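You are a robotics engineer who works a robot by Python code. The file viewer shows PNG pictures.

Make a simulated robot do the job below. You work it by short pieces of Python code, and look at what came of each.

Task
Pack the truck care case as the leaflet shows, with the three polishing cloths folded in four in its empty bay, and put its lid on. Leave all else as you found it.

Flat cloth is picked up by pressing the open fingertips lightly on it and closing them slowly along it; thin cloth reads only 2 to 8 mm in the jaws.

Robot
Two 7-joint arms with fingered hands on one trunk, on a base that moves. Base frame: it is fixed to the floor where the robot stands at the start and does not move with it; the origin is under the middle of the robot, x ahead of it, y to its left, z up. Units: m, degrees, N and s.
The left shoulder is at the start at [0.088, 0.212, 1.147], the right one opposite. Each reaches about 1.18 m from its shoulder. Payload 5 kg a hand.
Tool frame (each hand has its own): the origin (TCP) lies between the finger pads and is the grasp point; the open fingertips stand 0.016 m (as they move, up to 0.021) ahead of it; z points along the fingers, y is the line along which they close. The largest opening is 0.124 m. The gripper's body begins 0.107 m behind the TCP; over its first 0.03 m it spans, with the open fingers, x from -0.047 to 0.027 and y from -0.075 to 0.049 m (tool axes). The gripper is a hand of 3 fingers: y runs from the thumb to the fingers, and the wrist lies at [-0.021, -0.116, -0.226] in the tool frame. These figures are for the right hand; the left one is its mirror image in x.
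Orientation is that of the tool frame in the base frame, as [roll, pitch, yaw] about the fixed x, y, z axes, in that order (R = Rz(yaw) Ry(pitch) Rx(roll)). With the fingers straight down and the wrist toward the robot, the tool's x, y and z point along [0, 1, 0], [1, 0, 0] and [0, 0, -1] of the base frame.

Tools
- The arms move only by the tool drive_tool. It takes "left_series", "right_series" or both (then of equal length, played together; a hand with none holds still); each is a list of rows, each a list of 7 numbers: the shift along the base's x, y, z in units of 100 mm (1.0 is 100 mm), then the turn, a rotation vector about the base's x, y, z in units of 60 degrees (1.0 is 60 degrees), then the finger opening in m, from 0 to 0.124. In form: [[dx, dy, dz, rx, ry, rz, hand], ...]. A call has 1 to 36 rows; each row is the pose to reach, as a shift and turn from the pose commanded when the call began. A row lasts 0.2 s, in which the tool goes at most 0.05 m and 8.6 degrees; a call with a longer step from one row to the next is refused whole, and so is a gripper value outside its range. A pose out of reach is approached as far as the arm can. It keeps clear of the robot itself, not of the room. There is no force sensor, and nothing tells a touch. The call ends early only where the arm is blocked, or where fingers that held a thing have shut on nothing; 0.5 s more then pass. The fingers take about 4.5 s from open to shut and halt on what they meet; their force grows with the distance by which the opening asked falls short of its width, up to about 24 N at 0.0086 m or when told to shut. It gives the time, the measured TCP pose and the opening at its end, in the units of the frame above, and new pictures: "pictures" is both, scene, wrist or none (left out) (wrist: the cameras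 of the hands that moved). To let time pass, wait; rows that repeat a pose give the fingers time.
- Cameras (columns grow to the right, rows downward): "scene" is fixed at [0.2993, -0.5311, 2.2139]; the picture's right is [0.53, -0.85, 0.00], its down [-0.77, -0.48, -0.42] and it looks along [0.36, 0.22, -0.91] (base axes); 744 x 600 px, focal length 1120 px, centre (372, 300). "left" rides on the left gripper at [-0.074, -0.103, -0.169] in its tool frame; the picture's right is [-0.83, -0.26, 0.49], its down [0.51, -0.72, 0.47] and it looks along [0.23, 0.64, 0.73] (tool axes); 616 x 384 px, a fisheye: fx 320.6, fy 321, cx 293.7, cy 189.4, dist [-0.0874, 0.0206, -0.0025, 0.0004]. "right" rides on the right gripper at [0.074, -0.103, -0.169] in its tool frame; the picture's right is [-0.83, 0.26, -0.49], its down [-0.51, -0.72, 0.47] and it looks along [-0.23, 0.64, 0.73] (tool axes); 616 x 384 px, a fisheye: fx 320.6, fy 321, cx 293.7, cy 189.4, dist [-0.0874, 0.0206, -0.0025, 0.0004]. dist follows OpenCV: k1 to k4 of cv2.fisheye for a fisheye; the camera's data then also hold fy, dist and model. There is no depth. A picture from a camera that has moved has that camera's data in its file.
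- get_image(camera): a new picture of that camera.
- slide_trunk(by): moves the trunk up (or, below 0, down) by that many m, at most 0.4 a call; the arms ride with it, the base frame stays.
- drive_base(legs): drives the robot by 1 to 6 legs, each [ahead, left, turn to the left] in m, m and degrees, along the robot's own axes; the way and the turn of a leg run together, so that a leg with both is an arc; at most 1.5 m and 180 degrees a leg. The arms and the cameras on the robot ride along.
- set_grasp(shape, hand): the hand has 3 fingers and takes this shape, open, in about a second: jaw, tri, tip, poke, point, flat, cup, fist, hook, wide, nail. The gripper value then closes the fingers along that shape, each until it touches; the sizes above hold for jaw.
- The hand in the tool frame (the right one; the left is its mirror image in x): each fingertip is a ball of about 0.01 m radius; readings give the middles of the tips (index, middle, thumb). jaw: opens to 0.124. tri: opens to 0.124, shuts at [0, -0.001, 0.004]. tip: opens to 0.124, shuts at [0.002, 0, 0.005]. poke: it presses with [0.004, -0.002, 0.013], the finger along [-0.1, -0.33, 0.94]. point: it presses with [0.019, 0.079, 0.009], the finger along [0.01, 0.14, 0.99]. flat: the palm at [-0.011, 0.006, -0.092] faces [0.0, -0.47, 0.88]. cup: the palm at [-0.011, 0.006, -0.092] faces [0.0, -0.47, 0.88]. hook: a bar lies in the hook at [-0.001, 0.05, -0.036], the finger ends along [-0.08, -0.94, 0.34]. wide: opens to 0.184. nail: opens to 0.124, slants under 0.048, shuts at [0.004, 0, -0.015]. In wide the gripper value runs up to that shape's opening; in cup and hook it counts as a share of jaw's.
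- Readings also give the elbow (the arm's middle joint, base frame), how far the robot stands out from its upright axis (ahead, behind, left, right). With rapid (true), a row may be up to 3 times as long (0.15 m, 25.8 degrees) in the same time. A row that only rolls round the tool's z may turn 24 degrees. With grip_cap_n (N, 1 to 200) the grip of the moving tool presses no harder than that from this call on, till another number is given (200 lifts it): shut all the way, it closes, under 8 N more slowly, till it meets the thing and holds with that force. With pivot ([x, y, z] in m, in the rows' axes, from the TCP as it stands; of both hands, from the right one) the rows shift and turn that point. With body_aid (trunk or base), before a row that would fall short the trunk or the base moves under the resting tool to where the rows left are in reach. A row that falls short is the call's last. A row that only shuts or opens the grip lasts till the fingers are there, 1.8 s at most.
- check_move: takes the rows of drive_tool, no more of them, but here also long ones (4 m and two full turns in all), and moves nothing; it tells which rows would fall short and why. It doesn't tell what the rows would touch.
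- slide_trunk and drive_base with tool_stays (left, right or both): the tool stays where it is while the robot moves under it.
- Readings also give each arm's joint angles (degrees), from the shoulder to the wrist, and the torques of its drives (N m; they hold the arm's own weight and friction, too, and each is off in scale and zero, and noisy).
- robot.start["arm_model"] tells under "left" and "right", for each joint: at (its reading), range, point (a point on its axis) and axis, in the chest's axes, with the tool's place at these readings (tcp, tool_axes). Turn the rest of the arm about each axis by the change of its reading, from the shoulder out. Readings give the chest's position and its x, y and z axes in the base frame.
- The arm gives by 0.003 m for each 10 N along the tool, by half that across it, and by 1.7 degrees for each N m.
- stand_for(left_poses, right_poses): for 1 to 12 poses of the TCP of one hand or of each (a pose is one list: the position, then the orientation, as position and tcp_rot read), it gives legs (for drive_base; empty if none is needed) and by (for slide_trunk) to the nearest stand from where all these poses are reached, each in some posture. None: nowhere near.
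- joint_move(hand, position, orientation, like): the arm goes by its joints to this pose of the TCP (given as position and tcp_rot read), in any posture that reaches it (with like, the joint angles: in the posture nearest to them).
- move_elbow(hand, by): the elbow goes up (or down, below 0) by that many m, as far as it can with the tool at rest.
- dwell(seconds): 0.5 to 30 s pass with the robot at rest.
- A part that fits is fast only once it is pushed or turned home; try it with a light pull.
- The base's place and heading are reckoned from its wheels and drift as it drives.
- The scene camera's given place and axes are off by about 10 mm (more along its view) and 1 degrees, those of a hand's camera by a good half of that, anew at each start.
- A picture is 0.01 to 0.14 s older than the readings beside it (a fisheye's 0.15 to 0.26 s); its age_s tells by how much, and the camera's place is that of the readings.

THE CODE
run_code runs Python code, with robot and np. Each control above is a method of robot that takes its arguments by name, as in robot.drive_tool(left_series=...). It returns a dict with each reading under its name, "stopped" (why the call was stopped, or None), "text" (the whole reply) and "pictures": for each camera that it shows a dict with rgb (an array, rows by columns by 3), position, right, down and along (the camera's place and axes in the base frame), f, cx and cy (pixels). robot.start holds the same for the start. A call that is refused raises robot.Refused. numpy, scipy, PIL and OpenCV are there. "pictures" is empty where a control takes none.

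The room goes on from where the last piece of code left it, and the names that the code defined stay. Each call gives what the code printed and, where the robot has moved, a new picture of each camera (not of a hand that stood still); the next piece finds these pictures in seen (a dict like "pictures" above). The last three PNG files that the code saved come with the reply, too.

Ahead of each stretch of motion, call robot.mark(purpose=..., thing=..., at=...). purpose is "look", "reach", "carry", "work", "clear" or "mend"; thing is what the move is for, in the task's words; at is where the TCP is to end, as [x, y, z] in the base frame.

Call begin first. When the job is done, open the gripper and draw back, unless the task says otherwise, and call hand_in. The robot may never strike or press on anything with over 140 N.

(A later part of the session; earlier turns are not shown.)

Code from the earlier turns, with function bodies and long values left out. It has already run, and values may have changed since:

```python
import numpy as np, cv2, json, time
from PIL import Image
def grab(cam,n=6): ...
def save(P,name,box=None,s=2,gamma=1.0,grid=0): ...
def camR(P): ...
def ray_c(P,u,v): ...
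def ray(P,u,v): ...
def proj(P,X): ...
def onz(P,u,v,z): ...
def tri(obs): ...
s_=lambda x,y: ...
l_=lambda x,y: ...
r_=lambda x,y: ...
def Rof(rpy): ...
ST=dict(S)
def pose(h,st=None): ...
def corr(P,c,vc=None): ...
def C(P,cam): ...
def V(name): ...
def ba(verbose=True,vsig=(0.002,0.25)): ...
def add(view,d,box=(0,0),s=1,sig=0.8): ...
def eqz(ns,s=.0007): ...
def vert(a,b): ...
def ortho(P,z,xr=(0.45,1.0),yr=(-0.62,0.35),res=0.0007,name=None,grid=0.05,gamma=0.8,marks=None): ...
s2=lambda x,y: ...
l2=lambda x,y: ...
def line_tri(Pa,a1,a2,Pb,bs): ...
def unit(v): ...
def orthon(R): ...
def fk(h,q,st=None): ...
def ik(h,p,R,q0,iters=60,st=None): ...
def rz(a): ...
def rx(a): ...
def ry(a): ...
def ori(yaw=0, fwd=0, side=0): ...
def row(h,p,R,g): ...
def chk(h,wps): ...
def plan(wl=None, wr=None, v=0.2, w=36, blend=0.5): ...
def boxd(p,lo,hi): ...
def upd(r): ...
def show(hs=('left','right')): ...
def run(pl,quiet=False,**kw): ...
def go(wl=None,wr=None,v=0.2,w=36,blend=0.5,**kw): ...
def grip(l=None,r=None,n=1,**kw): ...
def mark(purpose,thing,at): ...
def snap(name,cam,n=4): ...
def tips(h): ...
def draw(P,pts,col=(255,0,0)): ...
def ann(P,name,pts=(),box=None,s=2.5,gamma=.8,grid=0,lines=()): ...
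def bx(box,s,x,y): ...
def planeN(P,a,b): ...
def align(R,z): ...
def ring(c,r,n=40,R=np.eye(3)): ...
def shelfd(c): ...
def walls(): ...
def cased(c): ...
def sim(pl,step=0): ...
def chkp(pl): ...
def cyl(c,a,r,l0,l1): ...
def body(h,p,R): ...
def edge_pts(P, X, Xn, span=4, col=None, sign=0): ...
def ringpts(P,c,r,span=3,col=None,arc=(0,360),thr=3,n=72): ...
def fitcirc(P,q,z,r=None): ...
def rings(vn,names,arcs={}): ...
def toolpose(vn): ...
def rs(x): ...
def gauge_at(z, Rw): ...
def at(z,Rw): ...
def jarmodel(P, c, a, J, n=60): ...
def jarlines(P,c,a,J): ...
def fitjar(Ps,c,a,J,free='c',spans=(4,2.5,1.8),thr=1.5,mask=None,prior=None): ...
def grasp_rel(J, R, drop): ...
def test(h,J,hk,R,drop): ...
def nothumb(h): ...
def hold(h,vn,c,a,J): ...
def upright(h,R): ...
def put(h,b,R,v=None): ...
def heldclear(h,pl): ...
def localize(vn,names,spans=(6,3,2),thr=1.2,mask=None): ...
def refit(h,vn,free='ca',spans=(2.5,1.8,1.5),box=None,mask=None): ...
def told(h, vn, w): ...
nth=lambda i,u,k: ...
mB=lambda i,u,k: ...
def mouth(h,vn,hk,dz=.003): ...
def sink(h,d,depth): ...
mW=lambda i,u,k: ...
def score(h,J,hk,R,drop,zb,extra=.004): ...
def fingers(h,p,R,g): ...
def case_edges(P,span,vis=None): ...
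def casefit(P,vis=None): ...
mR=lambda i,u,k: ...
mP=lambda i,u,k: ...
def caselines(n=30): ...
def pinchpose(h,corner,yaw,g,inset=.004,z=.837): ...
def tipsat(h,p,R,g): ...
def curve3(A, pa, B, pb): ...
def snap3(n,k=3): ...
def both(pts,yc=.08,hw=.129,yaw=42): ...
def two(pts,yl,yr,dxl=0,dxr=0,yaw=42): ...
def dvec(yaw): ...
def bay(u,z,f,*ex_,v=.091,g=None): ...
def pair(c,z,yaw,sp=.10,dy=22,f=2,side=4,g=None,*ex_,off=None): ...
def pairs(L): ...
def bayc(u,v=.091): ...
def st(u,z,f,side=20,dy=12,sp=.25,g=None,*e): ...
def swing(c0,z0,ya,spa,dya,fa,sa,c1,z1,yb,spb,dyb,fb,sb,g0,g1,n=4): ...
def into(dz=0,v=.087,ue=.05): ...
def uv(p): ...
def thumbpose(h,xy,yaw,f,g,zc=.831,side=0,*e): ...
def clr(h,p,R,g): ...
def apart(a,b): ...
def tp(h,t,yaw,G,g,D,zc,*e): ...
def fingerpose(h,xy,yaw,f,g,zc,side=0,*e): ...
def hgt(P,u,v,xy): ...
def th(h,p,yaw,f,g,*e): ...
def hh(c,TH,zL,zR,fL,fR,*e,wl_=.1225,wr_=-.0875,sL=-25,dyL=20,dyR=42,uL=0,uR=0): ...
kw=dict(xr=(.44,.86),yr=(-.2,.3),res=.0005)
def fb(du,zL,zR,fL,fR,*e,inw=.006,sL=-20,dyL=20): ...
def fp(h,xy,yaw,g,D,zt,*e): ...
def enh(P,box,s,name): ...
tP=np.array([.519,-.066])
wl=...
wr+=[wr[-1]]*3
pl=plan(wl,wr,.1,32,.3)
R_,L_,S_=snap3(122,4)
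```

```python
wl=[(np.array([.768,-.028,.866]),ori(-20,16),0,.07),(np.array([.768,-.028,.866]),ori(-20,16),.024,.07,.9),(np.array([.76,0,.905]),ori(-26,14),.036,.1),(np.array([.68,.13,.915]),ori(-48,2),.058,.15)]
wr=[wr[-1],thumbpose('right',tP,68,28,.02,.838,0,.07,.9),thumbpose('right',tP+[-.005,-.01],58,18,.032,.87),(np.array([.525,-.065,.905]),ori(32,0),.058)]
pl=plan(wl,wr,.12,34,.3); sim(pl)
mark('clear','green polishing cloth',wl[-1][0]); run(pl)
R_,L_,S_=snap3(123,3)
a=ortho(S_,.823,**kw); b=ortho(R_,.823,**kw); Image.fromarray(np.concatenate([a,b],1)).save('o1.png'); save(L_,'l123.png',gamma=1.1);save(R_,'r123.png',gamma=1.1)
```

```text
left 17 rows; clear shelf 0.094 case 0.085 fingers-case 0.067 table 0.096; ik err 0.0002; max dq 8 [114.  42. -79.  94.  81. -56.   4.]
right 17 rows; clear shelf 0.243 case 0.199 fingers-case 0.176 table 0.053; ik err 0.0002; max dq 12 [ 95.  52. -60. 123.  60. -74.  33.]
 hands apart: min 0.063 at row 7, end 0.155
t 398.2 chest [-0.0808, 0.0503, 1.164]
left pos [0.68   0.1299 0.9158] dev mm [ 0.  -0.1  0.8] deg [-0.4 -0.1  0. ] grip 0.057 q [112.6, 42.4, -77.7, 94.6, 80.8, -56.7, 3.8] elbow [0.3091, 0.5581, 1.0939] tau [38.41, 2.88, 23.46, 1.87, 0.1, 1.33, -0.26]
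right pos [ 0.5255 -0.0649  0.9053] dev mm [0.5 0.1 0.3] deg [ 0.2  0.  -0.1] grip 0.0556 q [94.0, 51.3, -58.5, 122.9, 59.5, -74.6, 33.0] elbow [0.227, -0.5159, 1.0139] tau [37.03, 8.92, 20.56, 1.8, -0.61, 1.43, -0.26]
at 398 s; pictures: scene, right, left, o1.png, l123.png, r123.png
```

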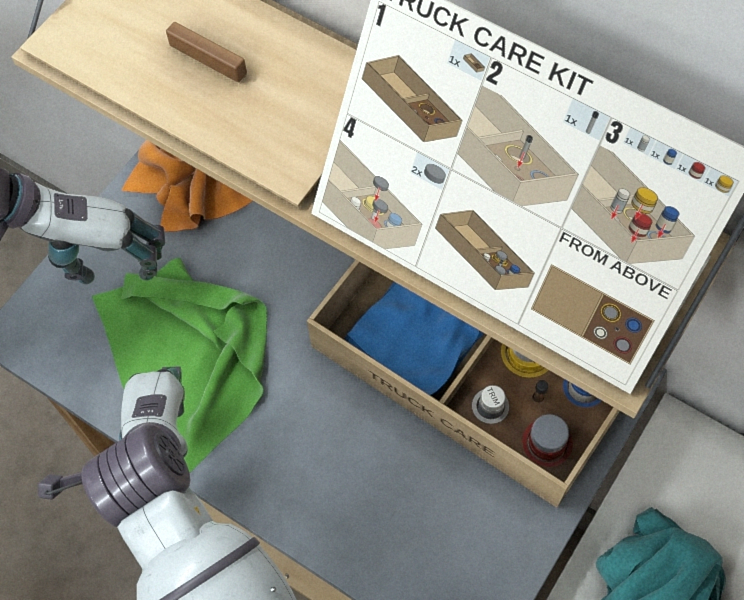

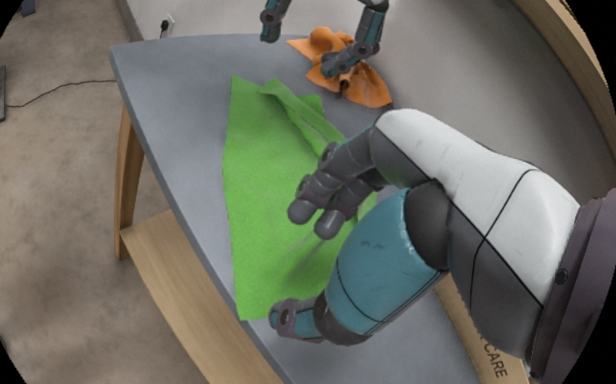

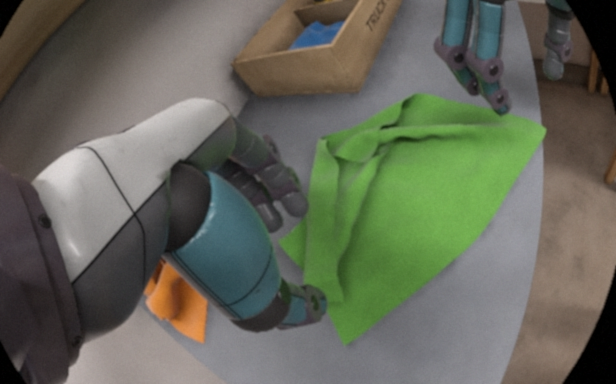

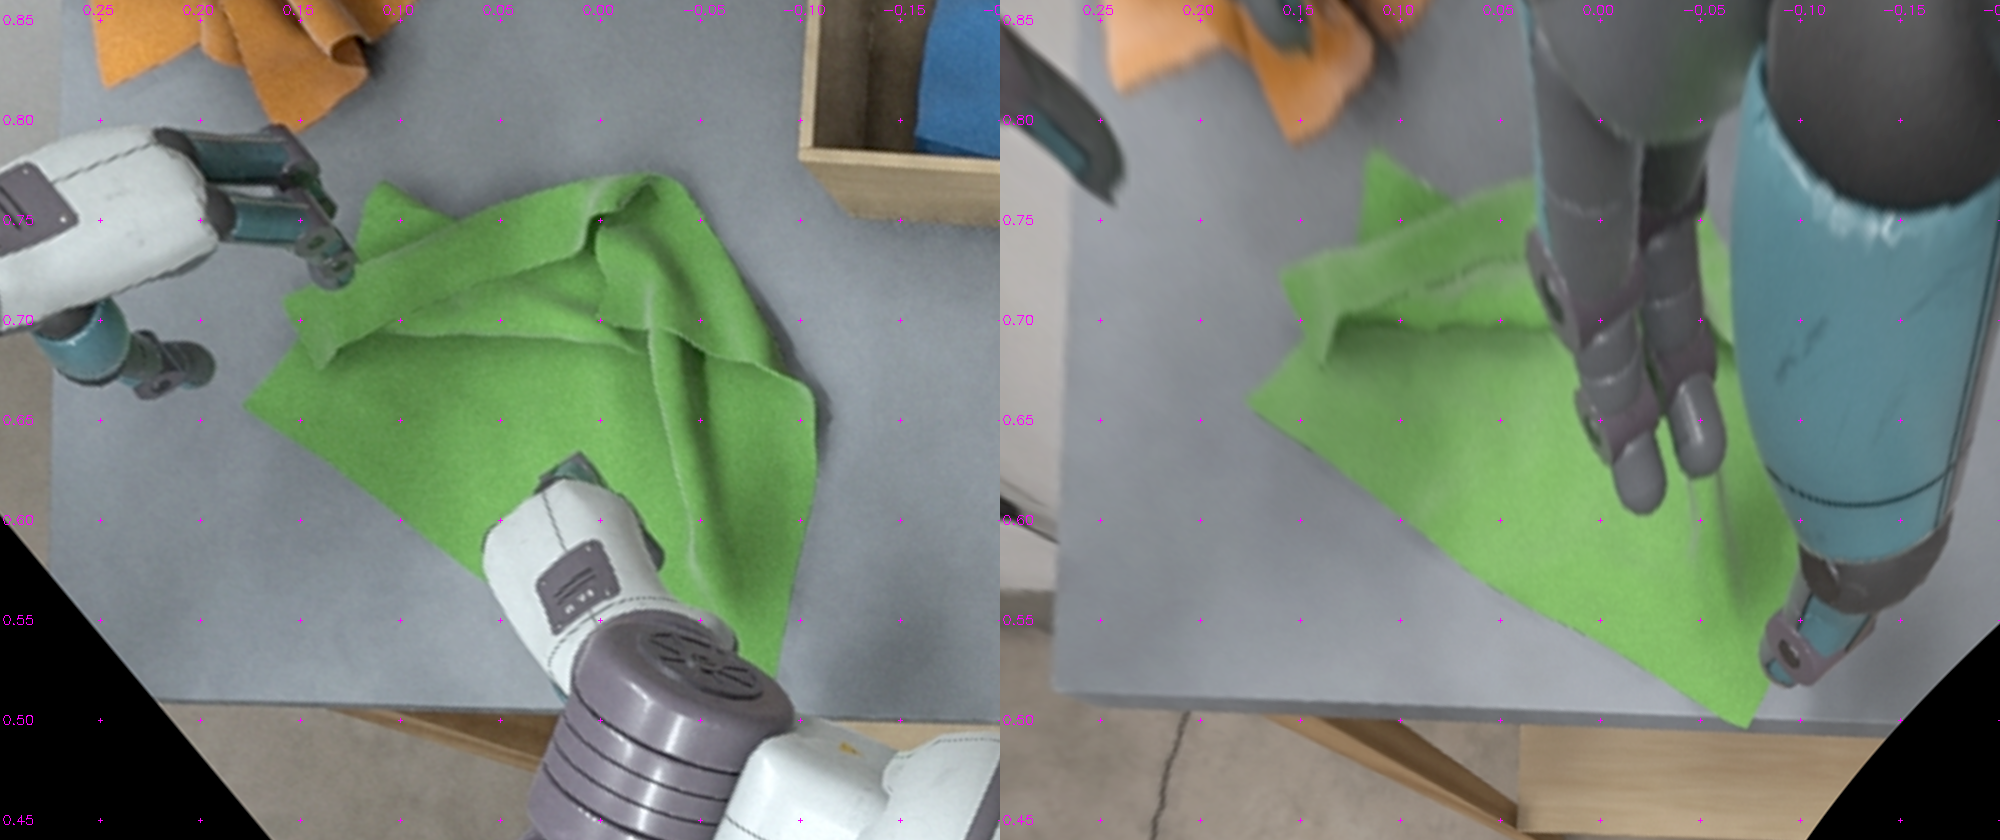

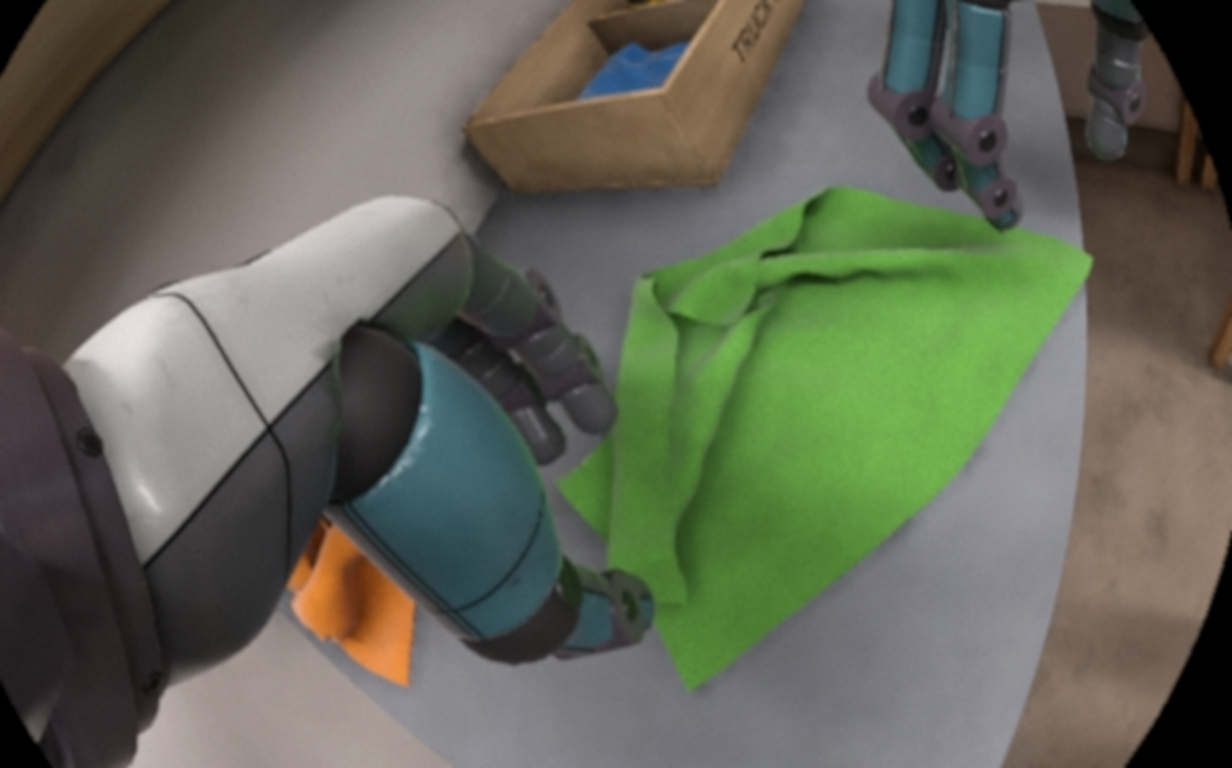

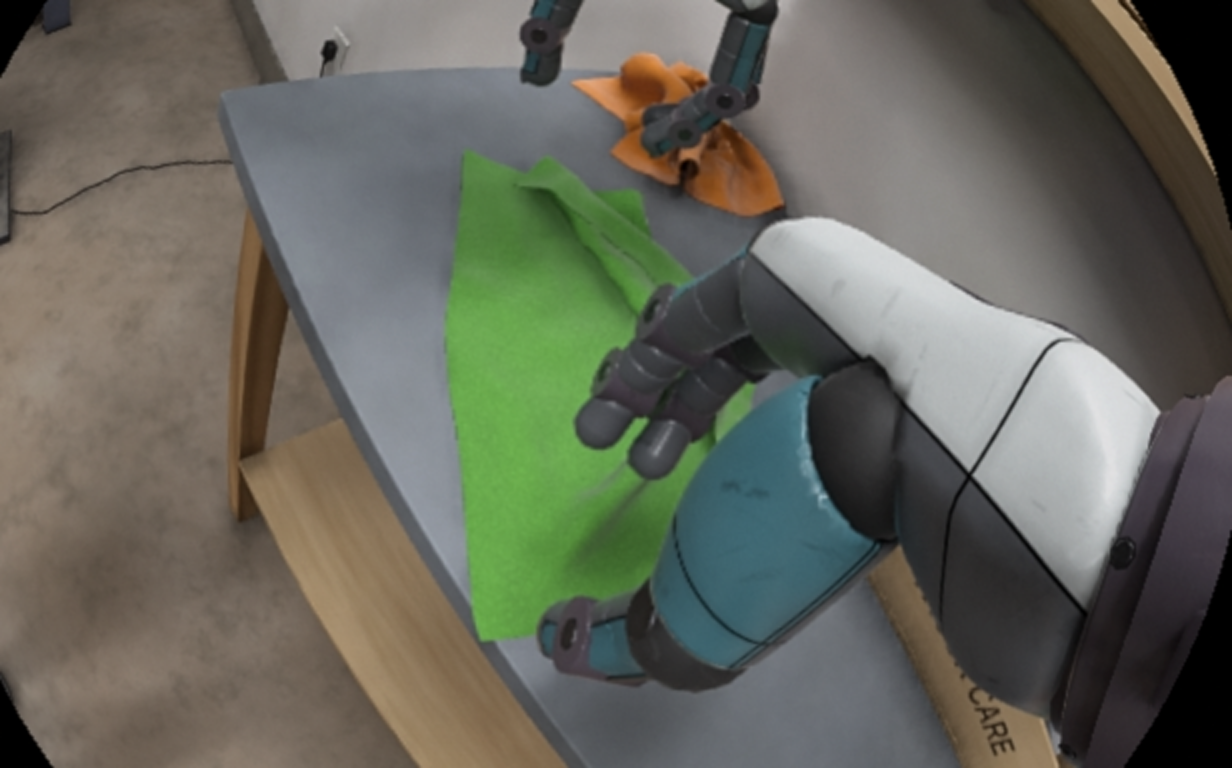

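```python
a0=np.array([.6637,.103]); b0=np.array([.557,-.064]); a1=np.array([.521,.160]); b1=np.array([.517,-.036])
am=(a0+a1)/2+[.005,.006]; bm_=(b0+b1)/2
wl=[fingerpose('left',a0+[-.003,.003],-60,-6,.06,.85,0,.12),fingerpose('left',a0,-62,-7,.06,.8295,0,.04),fingerpose('left',am,-46,-7,.06,.8295,0,.09),fingerpose('left',a1,-32,-5,.06,.8295,0,.09),fingerpose('left',a1,-32,26,.06,.831),fingerpose('left',a1,-32,56,.06,.832)]
wr=[fingerpose('right',b0,12,-6,.06,.85,0,.12),fingerpose('right',b0,10,-7,.06,.831,0,.04),fingerpose('right',bm_,24,-7,.06,.831,0,.09),fingerpose('right',b1,38,-5,.06,.831,0,.09),fingerpose('right',b1,38,26,.06,.8325),fingerpose('right',b1,38,56,.06,.8335)]
pl=plan(wl,wr,.1,32,.3); sim(pl,4); chkp(pl)
```

```text
left 0 [0.676 0.131 0.909] [113.  42. -78.  95.  81. -57.   2.] elbow [0.31 0.56 1.09] wrist [0.613 0.236 1.132] shelf 0.095 case 0.237 fing 0.207
left 4 [0.642 0.138 0.851] [111.  41. -81.  93.  86. -62. -11.] elbow [0.31 0.55 1.08] wrist [0.617 0.227 1.088] shelf 0.106 case 0.227 fing 0.214
left 8 [0.604 0.151 0.839] [110.  46. -82. 102.  80. -61.   3.] elbow [0.29 0.58 1.08] wrist [0.569 0.234 1.077] shelf 0.154 case 0.253 fing 0.241
left 12 [0.535 0.171 0.839] [109.  53. -83. 116.  68. -62.  26.] elbow [0.25 0.62 1.08] wrist [0.479 0.245 1.075] shelf 0.240 case 0.307 fing 0.294
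left 16 [0.487 0.179 0.833] [104.  61. -82. 129.  50. -57.  44.] elbow [0.19 0.66 1.07] wrist [0.39  0.266 1.051] shelf 0.326 case 0.357 fing 0.336
left 20 [0.489 0.178 0.817] [ 84.  68. -76. 133.   7. -36.  67.] elbow [0.11 0.69 1.03] wrist [0.322 0.308 0.958] shelf 0.359 case 0.391 fing 0.347
left 24 [0.497 0.173 0.803] [ 49.  62. -51. 127. -58. -25. 108.] elbow [0.03 0.67 0.92] wrist [0.296 0.324 0.843] shelf 0.379 case 0.414 fing 0.349
left 25 [0.498 0.173 0.802] [ 46.  60. -48. 126. -64. -24. 112.] elbow [0.02 0.66 0.9 ] wrist [0.296 0.324 0.832] shelf 0.381 case 0.415 fing 0.350
left 26 rows; clear shelf 0.095 case 0.224 fingers-case 0.207 table 0.038; ik err 0.0001; max dq 17 [ 46.  60. -48. 126. -64. -24. 112.]
right 0 [ 0.524 -0.066  0.9  ] [ 94.  51. -59. 123.  58. -76.  35.] elbow [ 0.23 -0.52  1.01] wrist [ 0.437 -0.142  1.127] shelf 0.246 case 0.196 fing 0.174
right 4 [ 0.519 -0.079  0.852] [ 92.  49. -62. 123.  50. -86.  54.] elbow [ 0.23 -0.5   0.99] wrist [ 0.435 -0.117  1.089] shelf 0.270 case 0.174 fing 0.161
right 8 [ 0.509 -0.075  0.841] [ 91.  50. -62. 123.  52. -83.  48.] elbow [ 0.23 -0.51  0.99] wrist [ 0.432 -0.122  1.079] shelf 0.274 case 0.184 fing 0.173
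right 12 [ 0.495 -0.071  0.84 ] [ 91.  51. -62. 124.  57. -77.  36.] elbow [ 0.22 -0.52  1.  ] wrist [ 0.427 -0.135  1.077] shelf 0.280 case 0.203 fing 0.194
right 16 [ 0.486 -0.067  0.834] [ 86.  56. -61. 127.  54. -63.  29.] elbow [ 0.18 -0.54  0.99] wrist [ 0.398 -0.163  1.053] shelf 0.313 case 0.223 fing 0.212
right 20 [ 0.488 -0.066  0.818] [ 66.  63. -54. 131.  25. -33.  42.] elbow [ 0.08 -0.58  0.96] wrist [ 0.336 -0.212  0.96 ] shelf 0.354 case 0.246 fing 0.219
right 24 [ 0.495 -0.06   0.805] [ 34.  50. -28. 125. -10.  -7.  54.] elbow [-0.03 -0.52  0.83] wrist [ 0.311 -0.231  0.844] shelf 0.374 case 0.263 fing 0.222
right 25 [ 0.496 -0.059  0.804] [ 32.  48. -26. 124. -12.  -4.  53.] elbow [-0.04 -0.5   0.82] wrist [ 0.311 -0.231  0.834] shelf 0.376 case 0.264 fing 0.222
right 26 rows; clear shelf 0.246 case 0.173 fingers-case 0.161 table 0.038; ik err 0.0002; max dq 10 [ 32.  48. -26. 124. -12.  -4.  53.]
 hands apart: min 0.134 at row 8, end 0.163
every row is in reach
left
at 398 s; pictures: scene
```

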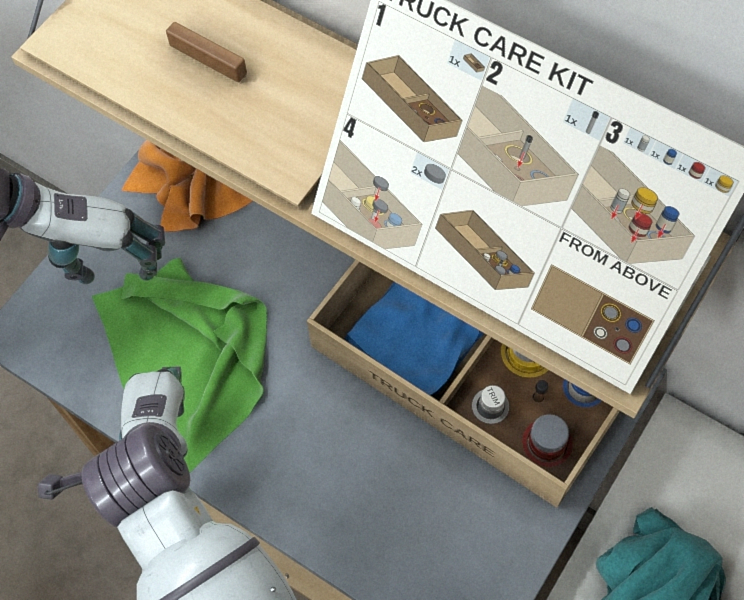

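```python
import inspect
R_,L_,S_=snap3(124,3)
save(S_,'s124.png',None,1.5) if False else None
print(ST.keys())
print(pose('left'),pose('right'))
for w in wl: print('L',np.round(w[0],4),w[2:])
for w in wr: print('R',np.round(w[0],4),w[2:])
```

```text
dict_keys(['stopped', 'text', 'time', 'left_position', 'left_tcp_rot', 'left_grip_width', 'left_shape', 'left_fingertips', 'left_joint angles', 'left_joint torques', 'left_elbow', 'right_position', 'right_tcp_rot', 'right_grip_width', 'right_shape', 'right_fingertips', 'right_joint angles', 'right_joint torques', 'right_elbow', 'trunk travel left (down, up)', 'robot x, y, heading', 'stands out', 'chest position', 'chest axes', 'pictures', 'arm_model', "left joints allow a turn about the tool's z of", 'stopped in row 6 (left hand)', 'stopped in row 7 (left hand)', "right joints allow a turn about the tool's z of", 'stopped in row 7 (right hand)', 'stopped in row 5 (left hand)'])
(array([0.68  , 0.1299, 0.9158]), array([[ 0.7431,  0.6687,  0.0254],
       [ 0.6691, -0.7424, -0.0335],
       [-0.0035,  0.0419, -0.9991]])) (array([ 0.5255, -0.0649,  0.9053]), array([[-0.5284,  0.849 , -0.0004],
       [ 0.849 ,  0.5284,  0.0039],
       [ 0.0035,  0.0017, -1.    ]]))
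L [0.6403 0.1386 0.8591] (0.06, 0.12)
L [0.6446 0.1361 0.8393] (0.06, 0.04)
L [0.5695 0.1643 0.8393] (0.06, 0.09)
L [0.487  0.1796 0.8379] (0.06, 0.09)
L [0.488  0.179  0.8182] (0.06,)
L [0.4978 0.1729 0.802 ] (0.06,)
R [ 0.5188 -0.0794  0.8591] (0.06, 0.12)
R [ 0.5188 -0.078   0.8408] (0.06, 0.04)
R [ 0.5015 -0.073   0.8408] (0.06, 0.09)
R [ 0.4861 -0.0673  0.8394] (0.06, 0.09)
R [ 0.4871 -0.0665  0.8197] (0.06,)
R [ 0.4961 -0.0595  0.8035] (0.06,)
at 398 s; pictures: none, as the robot has not moved
```

```python
save(S_,'s124.png',None,2)
ortho(S_,.8215,name='o124.png',**kw)
save(L_,'l124.png',None,2)
print(ST['text'])
```

```text
time: 398.2
left_position: [0.68, 0.1299, 0.9158]
left_tcp_rot: [177.6, 0.2, 42.0]
left_grip_width: 0.057
left_shape: tri
left_fingertips: [[-0.0118, 0.0379, 0.0047], [0.0124, 0.0379, 0.0047], [-0.0006, -0.0392, 0.0037]]
left_joint angles: [112.6, 42.4, -77.7, 94.6, 80.8, -56.7, 3.8]
left_joint torques: [38.41, 2.88, 23.46, 1.87, 0.1, 1.33, -0.26]
left_elbow: [0.3091, 0.5581, 1.0939]
right_position: [0.5255, -0.0649, 0.9053]
right_tcp_rot: [179.9, -0.2, 121.9]
right_grip_width: 0.0556
right_shape: tri
right_fingertips: [[0.012, 0.039, 0.0053], [-0.0123, 0.0388, 0.0051], [0.0, -0.0403, 0.0035]]
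right_joint angles: [94.0, 51.3, -58.5, 122.9, 59.5, -74.6, 33.0]
right_joint torques: [37.03, 8.92, 20.56, 1.8, -0.61, 1.43, -0.26]
right_elbow: [0.227, -0.5159, 1.0139]
left joints allow a turn about the tool's z of: [160.0, -170.0]
right joints allow a turn about the tool's z of: [130.0, -210.0]
trunk travel left (down, up): [-0.345, 0.218]
robot x, y, heading: [-0.1524, 0.0518, 0.1]
stands out: [0.9, 0.28, 0.6, 0.65]
chest position: [-0.0808, 0.0503, 1.164]
chest axes: [[0.8408, -0.002, -0.5413], [0.0025, 1.0, 0.0002], [0.5413, -0.0015, 0.8408]]
at 398 s; pictures: s124.png, o124.png, l124.png
```

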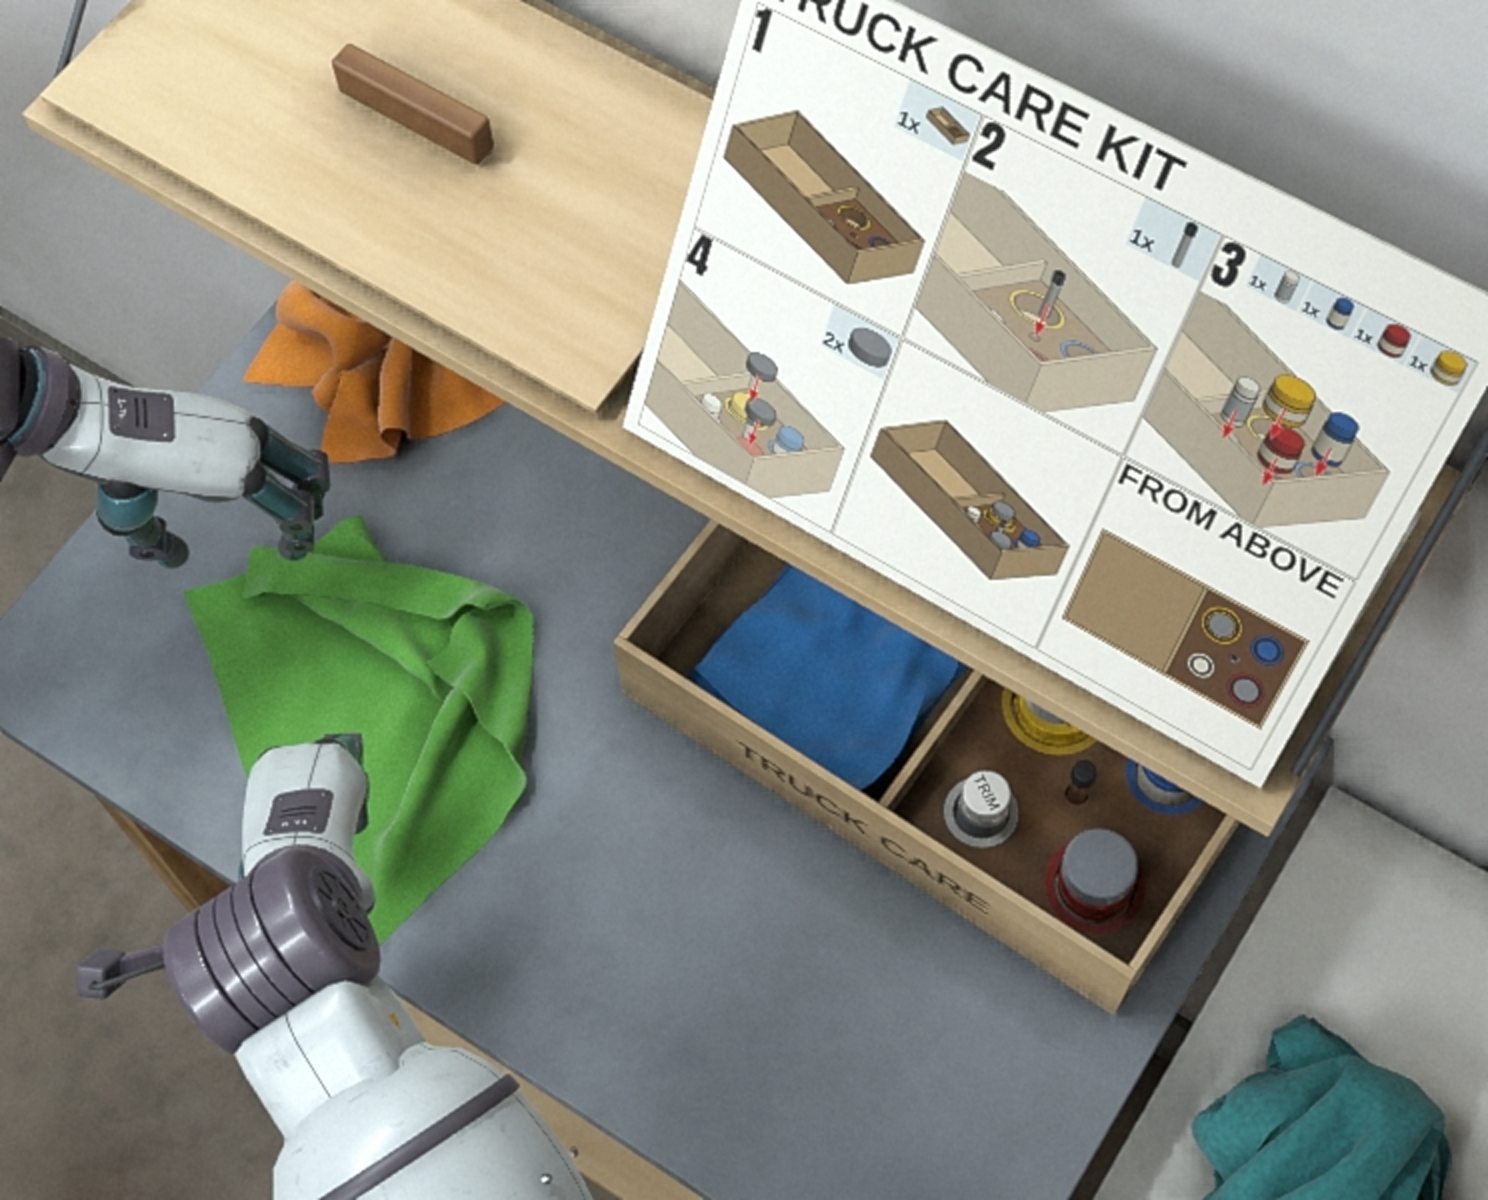

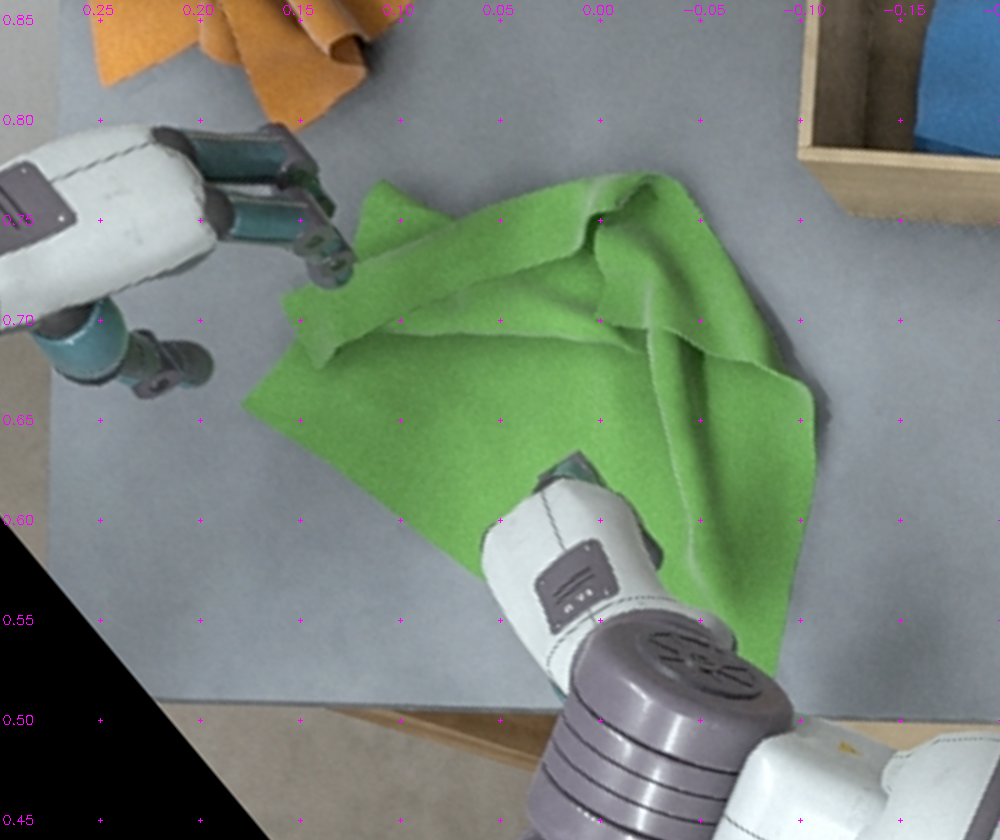

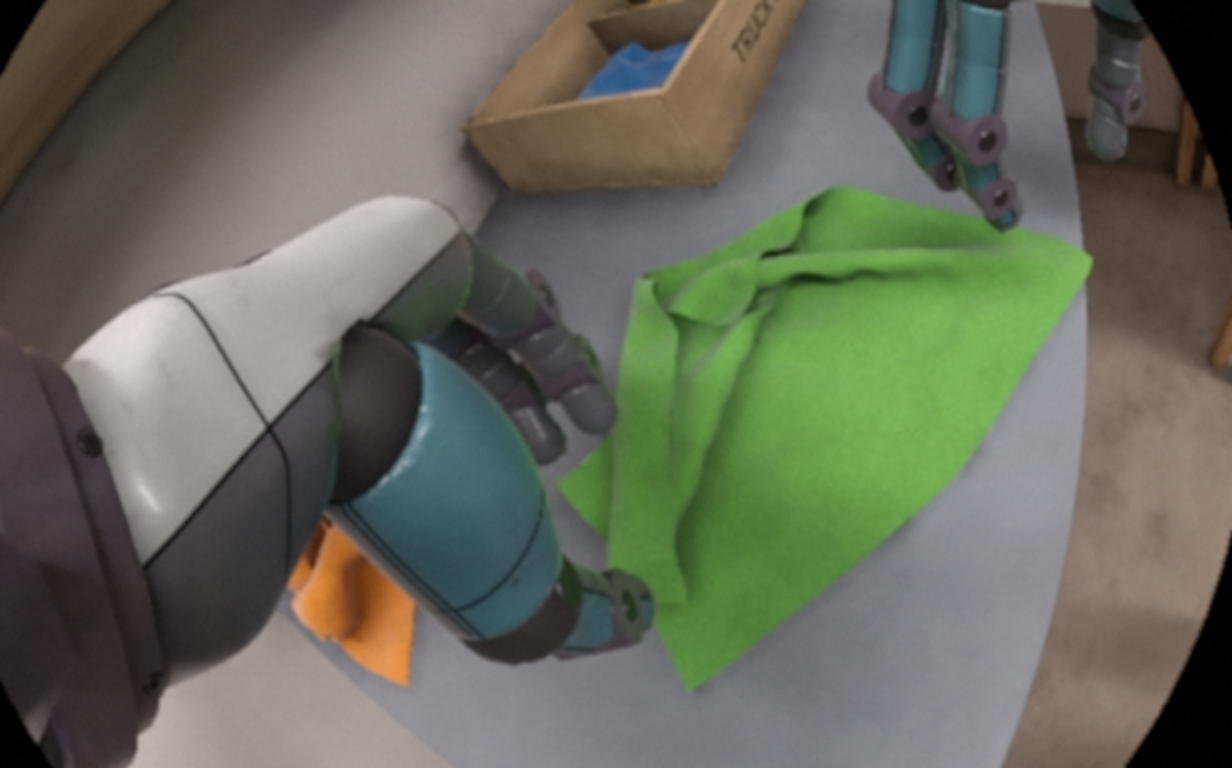

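```python
import types
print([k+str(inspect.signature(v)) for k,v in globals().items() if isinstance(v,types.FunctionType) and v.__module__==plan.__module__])
print(sim(pl,3))
```

```text
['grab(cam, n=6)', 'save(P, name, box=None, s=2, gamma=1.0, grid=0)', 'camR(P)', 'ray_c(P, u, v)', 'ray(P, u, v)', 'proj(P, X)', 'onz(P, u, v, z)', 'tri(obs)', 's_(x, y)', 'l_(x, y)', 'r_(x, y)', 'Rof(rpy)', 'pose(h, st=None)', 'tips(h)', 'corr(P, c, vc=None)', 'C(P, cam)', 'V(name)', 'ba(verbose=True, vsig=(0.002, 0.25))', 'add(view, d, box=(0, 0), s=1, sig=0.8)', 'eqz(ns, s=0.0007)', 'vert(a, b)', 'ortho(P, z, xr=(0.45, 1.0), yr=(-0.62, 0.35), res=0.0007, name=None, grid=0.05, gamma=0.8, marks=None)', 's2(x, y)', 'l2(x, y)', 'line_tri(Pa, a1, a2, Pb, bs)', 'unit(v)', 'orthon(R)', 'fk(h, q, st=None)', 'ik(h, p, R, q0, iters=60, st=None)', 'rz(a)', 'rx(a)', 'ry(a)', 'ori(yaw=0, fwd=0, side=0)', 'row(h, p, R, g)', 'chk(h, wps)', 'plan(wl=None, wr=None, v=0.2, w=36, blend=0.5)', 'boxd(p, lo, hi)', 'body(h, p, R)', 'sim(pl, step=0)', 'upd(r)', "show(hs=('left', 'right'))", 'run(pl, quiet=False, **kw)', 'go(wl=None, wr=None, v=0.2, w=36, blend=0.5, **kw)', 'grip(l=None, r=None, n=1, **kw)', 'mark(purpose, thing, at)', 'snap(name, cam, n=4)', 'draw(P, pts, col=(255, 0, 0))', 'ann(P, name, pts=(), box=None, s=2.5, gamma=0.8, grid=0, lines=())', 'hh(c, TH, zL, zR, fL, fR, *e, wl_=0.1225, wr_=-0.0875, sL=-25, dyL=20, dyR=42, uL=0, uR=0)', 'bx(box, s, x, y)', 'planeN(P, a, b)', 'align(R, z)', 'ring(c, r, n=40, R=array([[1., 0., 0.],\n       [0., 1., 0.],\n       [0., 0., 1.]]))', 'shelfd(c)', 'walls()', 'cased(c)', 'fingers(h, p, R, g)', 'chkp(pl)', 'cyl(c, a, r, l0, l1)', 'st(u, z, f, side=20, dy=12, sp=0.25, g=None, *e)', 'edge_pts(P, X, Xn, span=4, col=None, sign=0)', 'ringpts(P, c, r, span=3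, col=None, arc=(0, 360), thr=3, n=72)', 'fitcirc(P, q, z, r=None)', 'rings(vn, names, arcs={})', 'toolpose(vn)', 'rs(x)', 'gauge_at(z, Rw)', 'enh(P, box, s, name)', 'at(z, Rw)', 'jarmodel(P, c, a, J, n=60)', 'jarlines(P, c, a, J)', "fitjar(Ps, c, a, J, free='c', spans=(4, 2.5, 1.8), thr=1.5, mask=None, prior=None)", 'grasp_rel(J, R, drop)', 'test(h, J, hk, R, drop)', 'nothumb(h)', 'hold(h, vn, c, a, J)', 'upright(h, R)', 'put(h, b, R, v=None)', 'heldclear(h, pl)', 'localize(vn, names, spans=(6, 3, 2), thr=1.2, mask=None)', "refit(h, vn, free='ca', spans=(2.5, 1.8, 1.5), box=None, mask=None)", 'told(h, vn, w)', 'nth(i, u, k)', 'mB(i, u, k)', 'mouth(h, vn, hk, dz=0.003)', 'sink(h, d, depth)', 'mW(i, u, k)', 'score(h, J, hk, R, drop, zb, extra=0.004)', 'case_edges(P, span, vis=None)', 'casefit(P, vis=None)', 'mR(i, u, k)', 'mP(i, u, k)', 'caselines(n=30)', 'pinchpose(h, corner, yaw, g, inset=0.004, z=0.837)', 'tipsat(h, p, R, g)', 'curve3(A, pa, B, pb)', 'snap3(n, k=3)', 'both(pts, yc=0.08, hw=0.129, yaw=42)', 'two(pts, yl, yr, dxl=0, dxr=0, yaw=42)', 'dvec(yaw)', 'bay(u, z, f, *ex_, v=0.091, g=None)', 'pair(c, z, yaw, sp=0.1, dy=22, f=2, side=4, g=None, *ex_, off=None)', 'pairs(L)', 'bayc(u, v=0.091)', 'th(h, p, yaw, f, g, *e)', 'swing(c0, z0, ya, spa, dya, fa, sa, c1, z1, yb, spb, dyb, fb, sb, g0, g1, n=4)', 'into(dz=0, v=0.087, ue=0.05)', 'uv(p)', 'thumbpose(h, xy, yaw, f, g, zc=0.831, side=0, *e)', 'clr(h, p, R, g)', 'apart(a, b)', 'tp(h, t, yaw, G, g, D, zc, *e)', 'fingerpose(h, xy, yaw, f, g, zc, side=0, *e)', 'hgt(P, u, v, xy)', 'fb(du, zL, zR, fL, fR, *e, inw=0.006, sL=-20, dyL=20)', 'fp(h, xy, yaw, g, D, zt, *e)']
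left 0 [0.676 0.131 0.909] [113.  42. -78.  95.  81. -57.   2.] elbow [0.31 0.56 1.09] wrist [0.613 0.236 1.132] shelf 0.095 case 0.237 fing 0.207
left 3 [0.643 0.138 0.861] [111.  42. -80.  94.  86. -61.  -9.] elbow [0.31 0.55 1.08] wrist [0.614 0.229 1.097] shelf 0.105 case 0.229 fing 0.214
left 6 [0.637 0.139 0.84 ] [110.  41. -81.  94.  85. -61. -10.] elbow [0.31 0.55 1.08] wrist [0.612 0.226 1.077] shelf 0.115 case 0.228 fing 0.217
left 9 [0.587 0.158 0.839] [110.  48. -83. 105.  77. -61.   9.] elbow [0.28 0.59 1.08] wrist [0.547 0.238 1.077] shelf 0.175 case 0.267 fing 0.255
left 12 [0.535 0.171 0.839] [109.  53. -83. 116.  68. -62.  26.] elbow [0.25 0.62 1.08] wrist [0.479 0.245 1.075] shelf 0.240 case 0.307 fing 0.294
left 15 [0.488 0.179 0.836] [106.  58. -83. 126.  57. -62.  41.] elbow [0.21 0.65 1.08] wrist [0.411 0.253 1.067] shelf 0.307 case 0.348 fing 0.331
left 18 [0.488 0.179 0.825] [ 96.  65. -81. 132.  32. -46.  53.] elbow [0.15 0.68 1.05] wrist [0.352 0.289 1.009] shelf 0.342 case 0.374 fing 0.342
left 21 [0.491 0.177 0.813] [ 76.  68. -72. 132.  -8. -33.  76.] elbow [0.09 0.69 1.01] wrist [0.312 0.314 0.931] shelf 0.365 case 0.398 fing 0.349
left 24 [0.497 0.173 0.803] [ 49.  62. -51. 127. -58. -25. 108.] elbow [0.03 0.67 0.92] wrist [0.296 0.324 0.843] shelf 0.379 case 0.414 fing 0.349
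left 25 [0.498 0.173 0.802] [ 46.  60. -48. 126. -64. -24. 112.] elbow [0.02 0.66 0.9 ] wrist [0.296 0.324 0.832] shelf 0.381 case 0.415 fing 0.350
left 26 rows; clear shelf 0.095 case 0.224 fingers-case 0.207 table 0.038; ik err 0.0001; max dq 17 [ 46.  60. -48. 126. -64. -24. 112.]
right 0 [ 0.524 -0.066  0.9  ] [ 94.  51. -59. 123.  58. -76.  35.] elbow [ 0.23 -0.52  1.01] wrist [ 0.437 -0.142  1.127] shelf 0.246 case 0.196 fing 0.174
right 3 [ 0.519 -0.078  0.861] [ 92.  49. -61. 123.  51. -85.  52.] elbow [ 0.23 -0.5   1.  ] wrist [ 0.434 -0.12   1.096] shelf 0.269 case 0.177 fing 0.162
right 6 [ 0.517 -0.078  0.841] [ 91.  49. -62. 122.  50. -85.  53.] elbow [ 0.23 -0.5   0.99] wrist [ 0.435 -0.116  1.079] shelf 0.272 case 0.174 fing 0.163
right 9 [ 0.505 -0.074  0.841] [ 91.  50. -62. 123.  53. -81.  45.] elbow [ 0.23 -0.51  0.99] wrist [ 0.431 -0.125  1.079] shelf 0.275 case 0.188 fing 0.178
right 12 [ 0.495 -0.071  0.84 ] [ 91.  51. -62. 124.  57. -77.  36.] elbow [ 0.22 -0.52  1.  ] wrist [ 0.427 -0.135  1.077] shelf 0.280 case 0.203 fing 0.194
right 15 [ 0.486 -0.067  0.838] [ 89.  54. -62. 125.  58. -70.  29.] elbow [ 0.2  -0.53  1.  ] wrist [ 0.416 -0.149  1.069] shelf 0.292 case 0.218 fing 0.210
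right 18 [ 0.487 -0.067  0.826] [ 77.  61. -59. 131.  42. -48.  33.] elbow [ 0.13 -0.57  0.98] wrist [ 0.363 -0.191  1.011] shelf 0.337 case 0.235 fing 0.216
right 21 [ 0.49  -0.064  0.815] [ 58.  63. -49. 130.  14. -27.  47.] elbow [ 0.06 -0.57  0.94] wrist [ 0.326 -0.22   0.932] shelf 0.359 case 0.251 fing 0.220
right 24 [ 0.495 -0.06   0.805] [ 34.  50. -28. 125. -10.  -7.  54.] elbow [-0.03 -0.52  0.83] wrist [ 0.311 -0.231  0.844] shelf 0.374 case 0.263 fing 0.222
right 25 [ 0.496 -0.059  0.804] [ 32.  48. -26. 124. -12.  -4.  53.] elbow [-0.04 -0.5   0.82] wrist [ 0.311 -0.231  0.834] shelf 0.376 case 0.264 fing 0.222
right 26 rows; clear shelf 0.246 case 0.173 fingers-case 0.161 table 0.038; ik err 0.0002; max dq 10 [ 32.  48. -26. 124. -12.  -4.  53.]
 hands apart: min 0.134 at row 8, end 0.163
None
at 398 s; pictures: none, as the robot has not moved
```

```python
q=np.array(ST['right_joint angles'])
o=fk('right',q); print([np.shape(x) for x in o]); print(o)
print(ik('right',wr[0][0],wr[0][1],q))
```

```text
[(3,), (3, 3), (7, 3), (7, 3)]
(array([ 0.5256, -0.0645,  0.9058]), array([[-0.5295,  0.8483,  0.0004],
       [ 0.8483,  0.5295,  0.0052],
       [ 0.0042,  0.0031, -1.    ]]), array([[-0.0643, -0.0777,  1.1531],
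       [-0.0645, -0.1614,  1.1531],
       [ 0.0139, -0.2737,  1.1099],
       [ 0.2268, -0.5164,  1.014 ],
       [ 0.3169, -0.4065,  1.047 ],
       [ 0.4386, -0.1452,  1.1308],
       [ 0.4667, -0.1274,  1.087 ]]), array([[-0.0025, -1.    , -0.0002],
       [-0.4813,  0.0014, -0.8765],
       [ 0.5461, -0.7818, -0.301 ],
       [ 0.0523, -0.3269,  0.9436],
       [ 0.4054,  0.8705,  0.2792],
       [ 0.8129, -0.4829,  0.3255],
       [ 0.5109,  0.3228, -0.7968]]))
(array([ 92.1511,  48.9473, -61.3576, 122.9914,  50.6202, -85.6932,  52.8971]), np.float64(1.770838748826409e-05))
at 398 s; pictures: none, as the robot has not moved
```

```python
RNG=np.array([[-66,170],[-23,147],[-147,147],[2,144],[-164,164],[-115,115],[-172,172]])
def swivel(h,q,dz,n=200):
    # move along the null space till elbow z has changed by dz (or limit)
    q=np.array(q,float); p0,R0,pts,ax=fk(h,q); z0=pts[3,2]; out=[]
    for i in range(n):
        p,R,pts,ax=fk(h,q)
        J=np.array([np.r_[np.cross(ax[k],p-pts[k]),ax[k]] for k in range(7)]).T
        N=np.linalg.svd(J)[2][-1]
        de=sum(N[k]*np.cross(ax[k],pts[3]-pts[k]) for k in range(3))
        if abs(de[2])<1e-3: break
        N=N*np.sign(de[2]*dz)
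        qn,err=ik(h,p0,R0,q+N*2)
        if err>1e-3 or (qn<RNG[:,0]+1).any() or (qn>RNG[:,1]-1).any(): break
        q=qn; e=fk(h,q)[2][3]; out.append((q.copy(),e))
        if (e[2]-z0)/dz>=1: break
    return q,out
qe=np.array([32,48,-26,124,-12,-4,53.])
qe,_=ik('right',wr[-1][0],wr[-1][1],qe)
q2,out=swivel('right',qe,.4)
for q_,e in out[::6]: print(np.round(q_),np.round(e,3))
print()
q2,out=swivel('right',qe,-.2)
for q_,e in out[::6]: print(np.round(q_),np.round(e,3))
print()
q2,out=swivel('right',q,.25)
for q_,e in out[::4]: print(np.round(q_),np.round(e,3))
```

```text
[ 32.  48. -26. 124. -13.  -4.  55.] [-0.037 -0.505  0.82 ]
[ 32.  48. -27. 124. -22.  -4.  63.] [-0.035 -0.508  0.823]
[ 33.  49. -28. 124. -30.  -5.  72.] [-0.032 -0.511  0.826]
[ 34.  50. -29. 124. -38.  -5.  80.] [-0.03  -0.515  0.83 ]
[ 34.  51. -30. 124. -46.  -6.  89.] [-0.026 -0.519  0.836]
[ 35.  52. -32. 124. -54.  -7.  98.] [-0.02  -0.525  0.844]
[ 37.  53. -34. 124. -62.  -9. 106.] [-0.012 -0.534  0.855]
[ 40.  56. -39. 124. -68. -12. 114.] [-0.    -0.545  0.872]
[ 45.  59. -45. 124. -72. -16. 120.] [ 0.017 -0.557  0.894]
[ 51.  61. -53. 124. -74. -20. 124.] [ 0.035 -0.568  0.918]
[ 58.  63. -61. 124. -75. -24. 127.] [ 0.053 -0.575  0.941]
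[ 65.  65. -70. 124. -75. -27. 129.] [ 0.07  -0.58   0.962]
[ 72.  66. -78. 124. -75. -30. 131.] [ 0.086 -0.583  0.981]
[ 80.  66. -87. 124. -75. -34. 133.] [ 0.102 -0.585  1.   ]
[ 87.  66. -96. 124. -75. -37. 134.] [ 0.117 -0.584  1.018]
[  95.   65. -104.  124.  -74.  -40.  136.] [ 0.134 -0.583  1.037]
[ 102.   64. -113.  124.  -74.  -43.  137.] [ 0.151 -0.579  1.056]
[ 109.   63. -122.  124.  -73.  -47.  139.] [ 0.169 -0.573  1.077]
[ 116.   60. -130.  124.  -72.  -51.  140.] [ 0.19  -0.565  1.099]
[ 122.   57. -138.  124.  -71.  -56.  142.] [ 0.213 -0.552  1.124]

[ 32.  48. -26. 124. -11.  -4.  52.] [-0.038 -0.504  0.819]
[ 32.  47. -25. 124.  -2.  -4.  43.] [-0.04  -0.502  0.816]
[ 31.  47. -25. 124.   6.  -4.  34.] [-0.042 -0.499  0.813]
[ 31.  46. -24. 124.  14.  -4.  26.] [-0.044 -0.496  0.81 ]
[ 31.  46. -24. 124.  23.  -4.  17.] [-0.046 -0.493  0.807]
[ 30.  45. -23. 124.  31.  -5.   9.] [-0.048 -0.489  0.803]
[ 30.  44. -22. 124.  39.  -5.  -0.] [-0.051 -0.485  0.799]
[ 29.  43. -21. 124.  47.  -6.  -9.] [-0.054 -0.479  0.794]
[ 29.  42. -20. 124.  55.  -7. -17.] [-0.058 -0.472  0.787]
[ 28.  40. -18. 124.  63.  -9. -26.] [-0.065 -0.459  0.777]
[ 26.  36. -15. 124.  69. -13. -34.] [-0.074 -0.438  0.761]
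[ 25.  31. -11. 124.  73. -18. -41.] [-0.087 -0.403  0.739]
[ 24.  25.  -6. 124.  75. -25. -47.] [-0.098 -0.357  0.716]
[ 23.  17.  -1. 124.  75. -32. -51.] [-0.104 -0.304  0.697]
[ 23.  10.   3. 124.  74. -40. -54.] [-0.106 -0.248  0.683]
[ 24.   3.   8. 124.  73. -47. -57.] [-0.101 -0.19   0.676]
[ 25.  -2.  11. 124.  72. -52. -59.] [-0.095 -0.151  0.674]
[ 25.  -2.  11. 124.  72. -52. -59.] [-0.095 -0.151  0.674]
[ 25.  -2.  11. 124.  72. -52. -59.] [-0.095 -0.151  0.674]
[ 25.  -2.  11. 124.  72. -52. -59.] [-0.095 -0.151  0.674]
[ 25.  -2.  11. 124.  72. -52. -59.] [-0.095 -0.151  0.674]
[ 25.  -2.  11. 124.  72. -52. -59.] [-0.095 -0.151  0.674]
[ 25.  -2.  11. 124.  72. -52. -59.] [-0.095 -0.151  0.674]
[ 25.  -2.  11. 124.  72. -52. -59.] [-0.095 -0.151  0.674]
[ 25.  -2.  11. 124.  72. -52. -59.] [-0.095 -0.151  0.674]
[ 25.  -2.  11. 124.  72. -52. -59.] [-0.095 -0.151  0.674]
[ 25.  -2.  11. 124.  72. -52. -59.] [-0.095 -0.151  0.674]
[ 25.  -2.  11. 124.  72. -52. -59.] [-0.095 -0.151  0.674]
[ 25.  -2.  11. 124.  72. -52. -59.] [-0.095 -0.151  0.674]
[ 25.  -2.  11. 124.  72. -52. -59.] [-0.095 -0.151  0.674]
[ 25.  -2.  11. 124.  72. -52. -59.] [-0.095 -0.151  0.674]
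[ 25.  -2.  11. 124.  72. -52. -59.] [-0.095 -0.151  0.674]
[ 25.  -2.  11. 124.  72. -52. -59.] [-0.095 -0.151  0.674]
[ 25.  -2.  11. 124.  72. -52. -59.] [-0.095 -0.151  0.674]

[ 95.  52. -60. 123.  60. -74.  33.] [ 0.227 -0.518  1.02 ]
[100.  53. -65. 123.  61. -71.  35.] [ 0.228 -0.525  1.043]
[104.  54. -71. 123.  62. -68.  37.] [ 0.23  -0.53   1.066]
[109.  55. -76. 123.  62. -66.  38.] [ 0.231 -0.534  1.088]
[114.  56. -82. 123.  63. -63.  40.] [ 0.232 -0.536  1.11 ]
[118.  56. -88. 123.  64. -60.  41.] [ 0.233 -0.537  1.131]
[123.  56. -93. 123.  64. -58.  43.] [ 0.234 -0.537  1.153]
[128.  55. -99. 123.  65. -55.  44.] [ 0.235 -0.536  1.174]
[ 133.   55. -105.  123.   65.  -52.   46.] [ 0.235 -0.533  1.196]
[ 137.   54. -110.  123.   66.  -50.   47.] [ 0.236 -0.53   1.218]
[ 142.   53. -116.  123.   66.  -47.   49.] [ 0.237 -0.524  1.241]
[ 146.   51. -121.  123.   66.  -44.   51.] [ 0.238 -0.517  1.264]
at 398 s; pictures: none, as the robot has not moved
```

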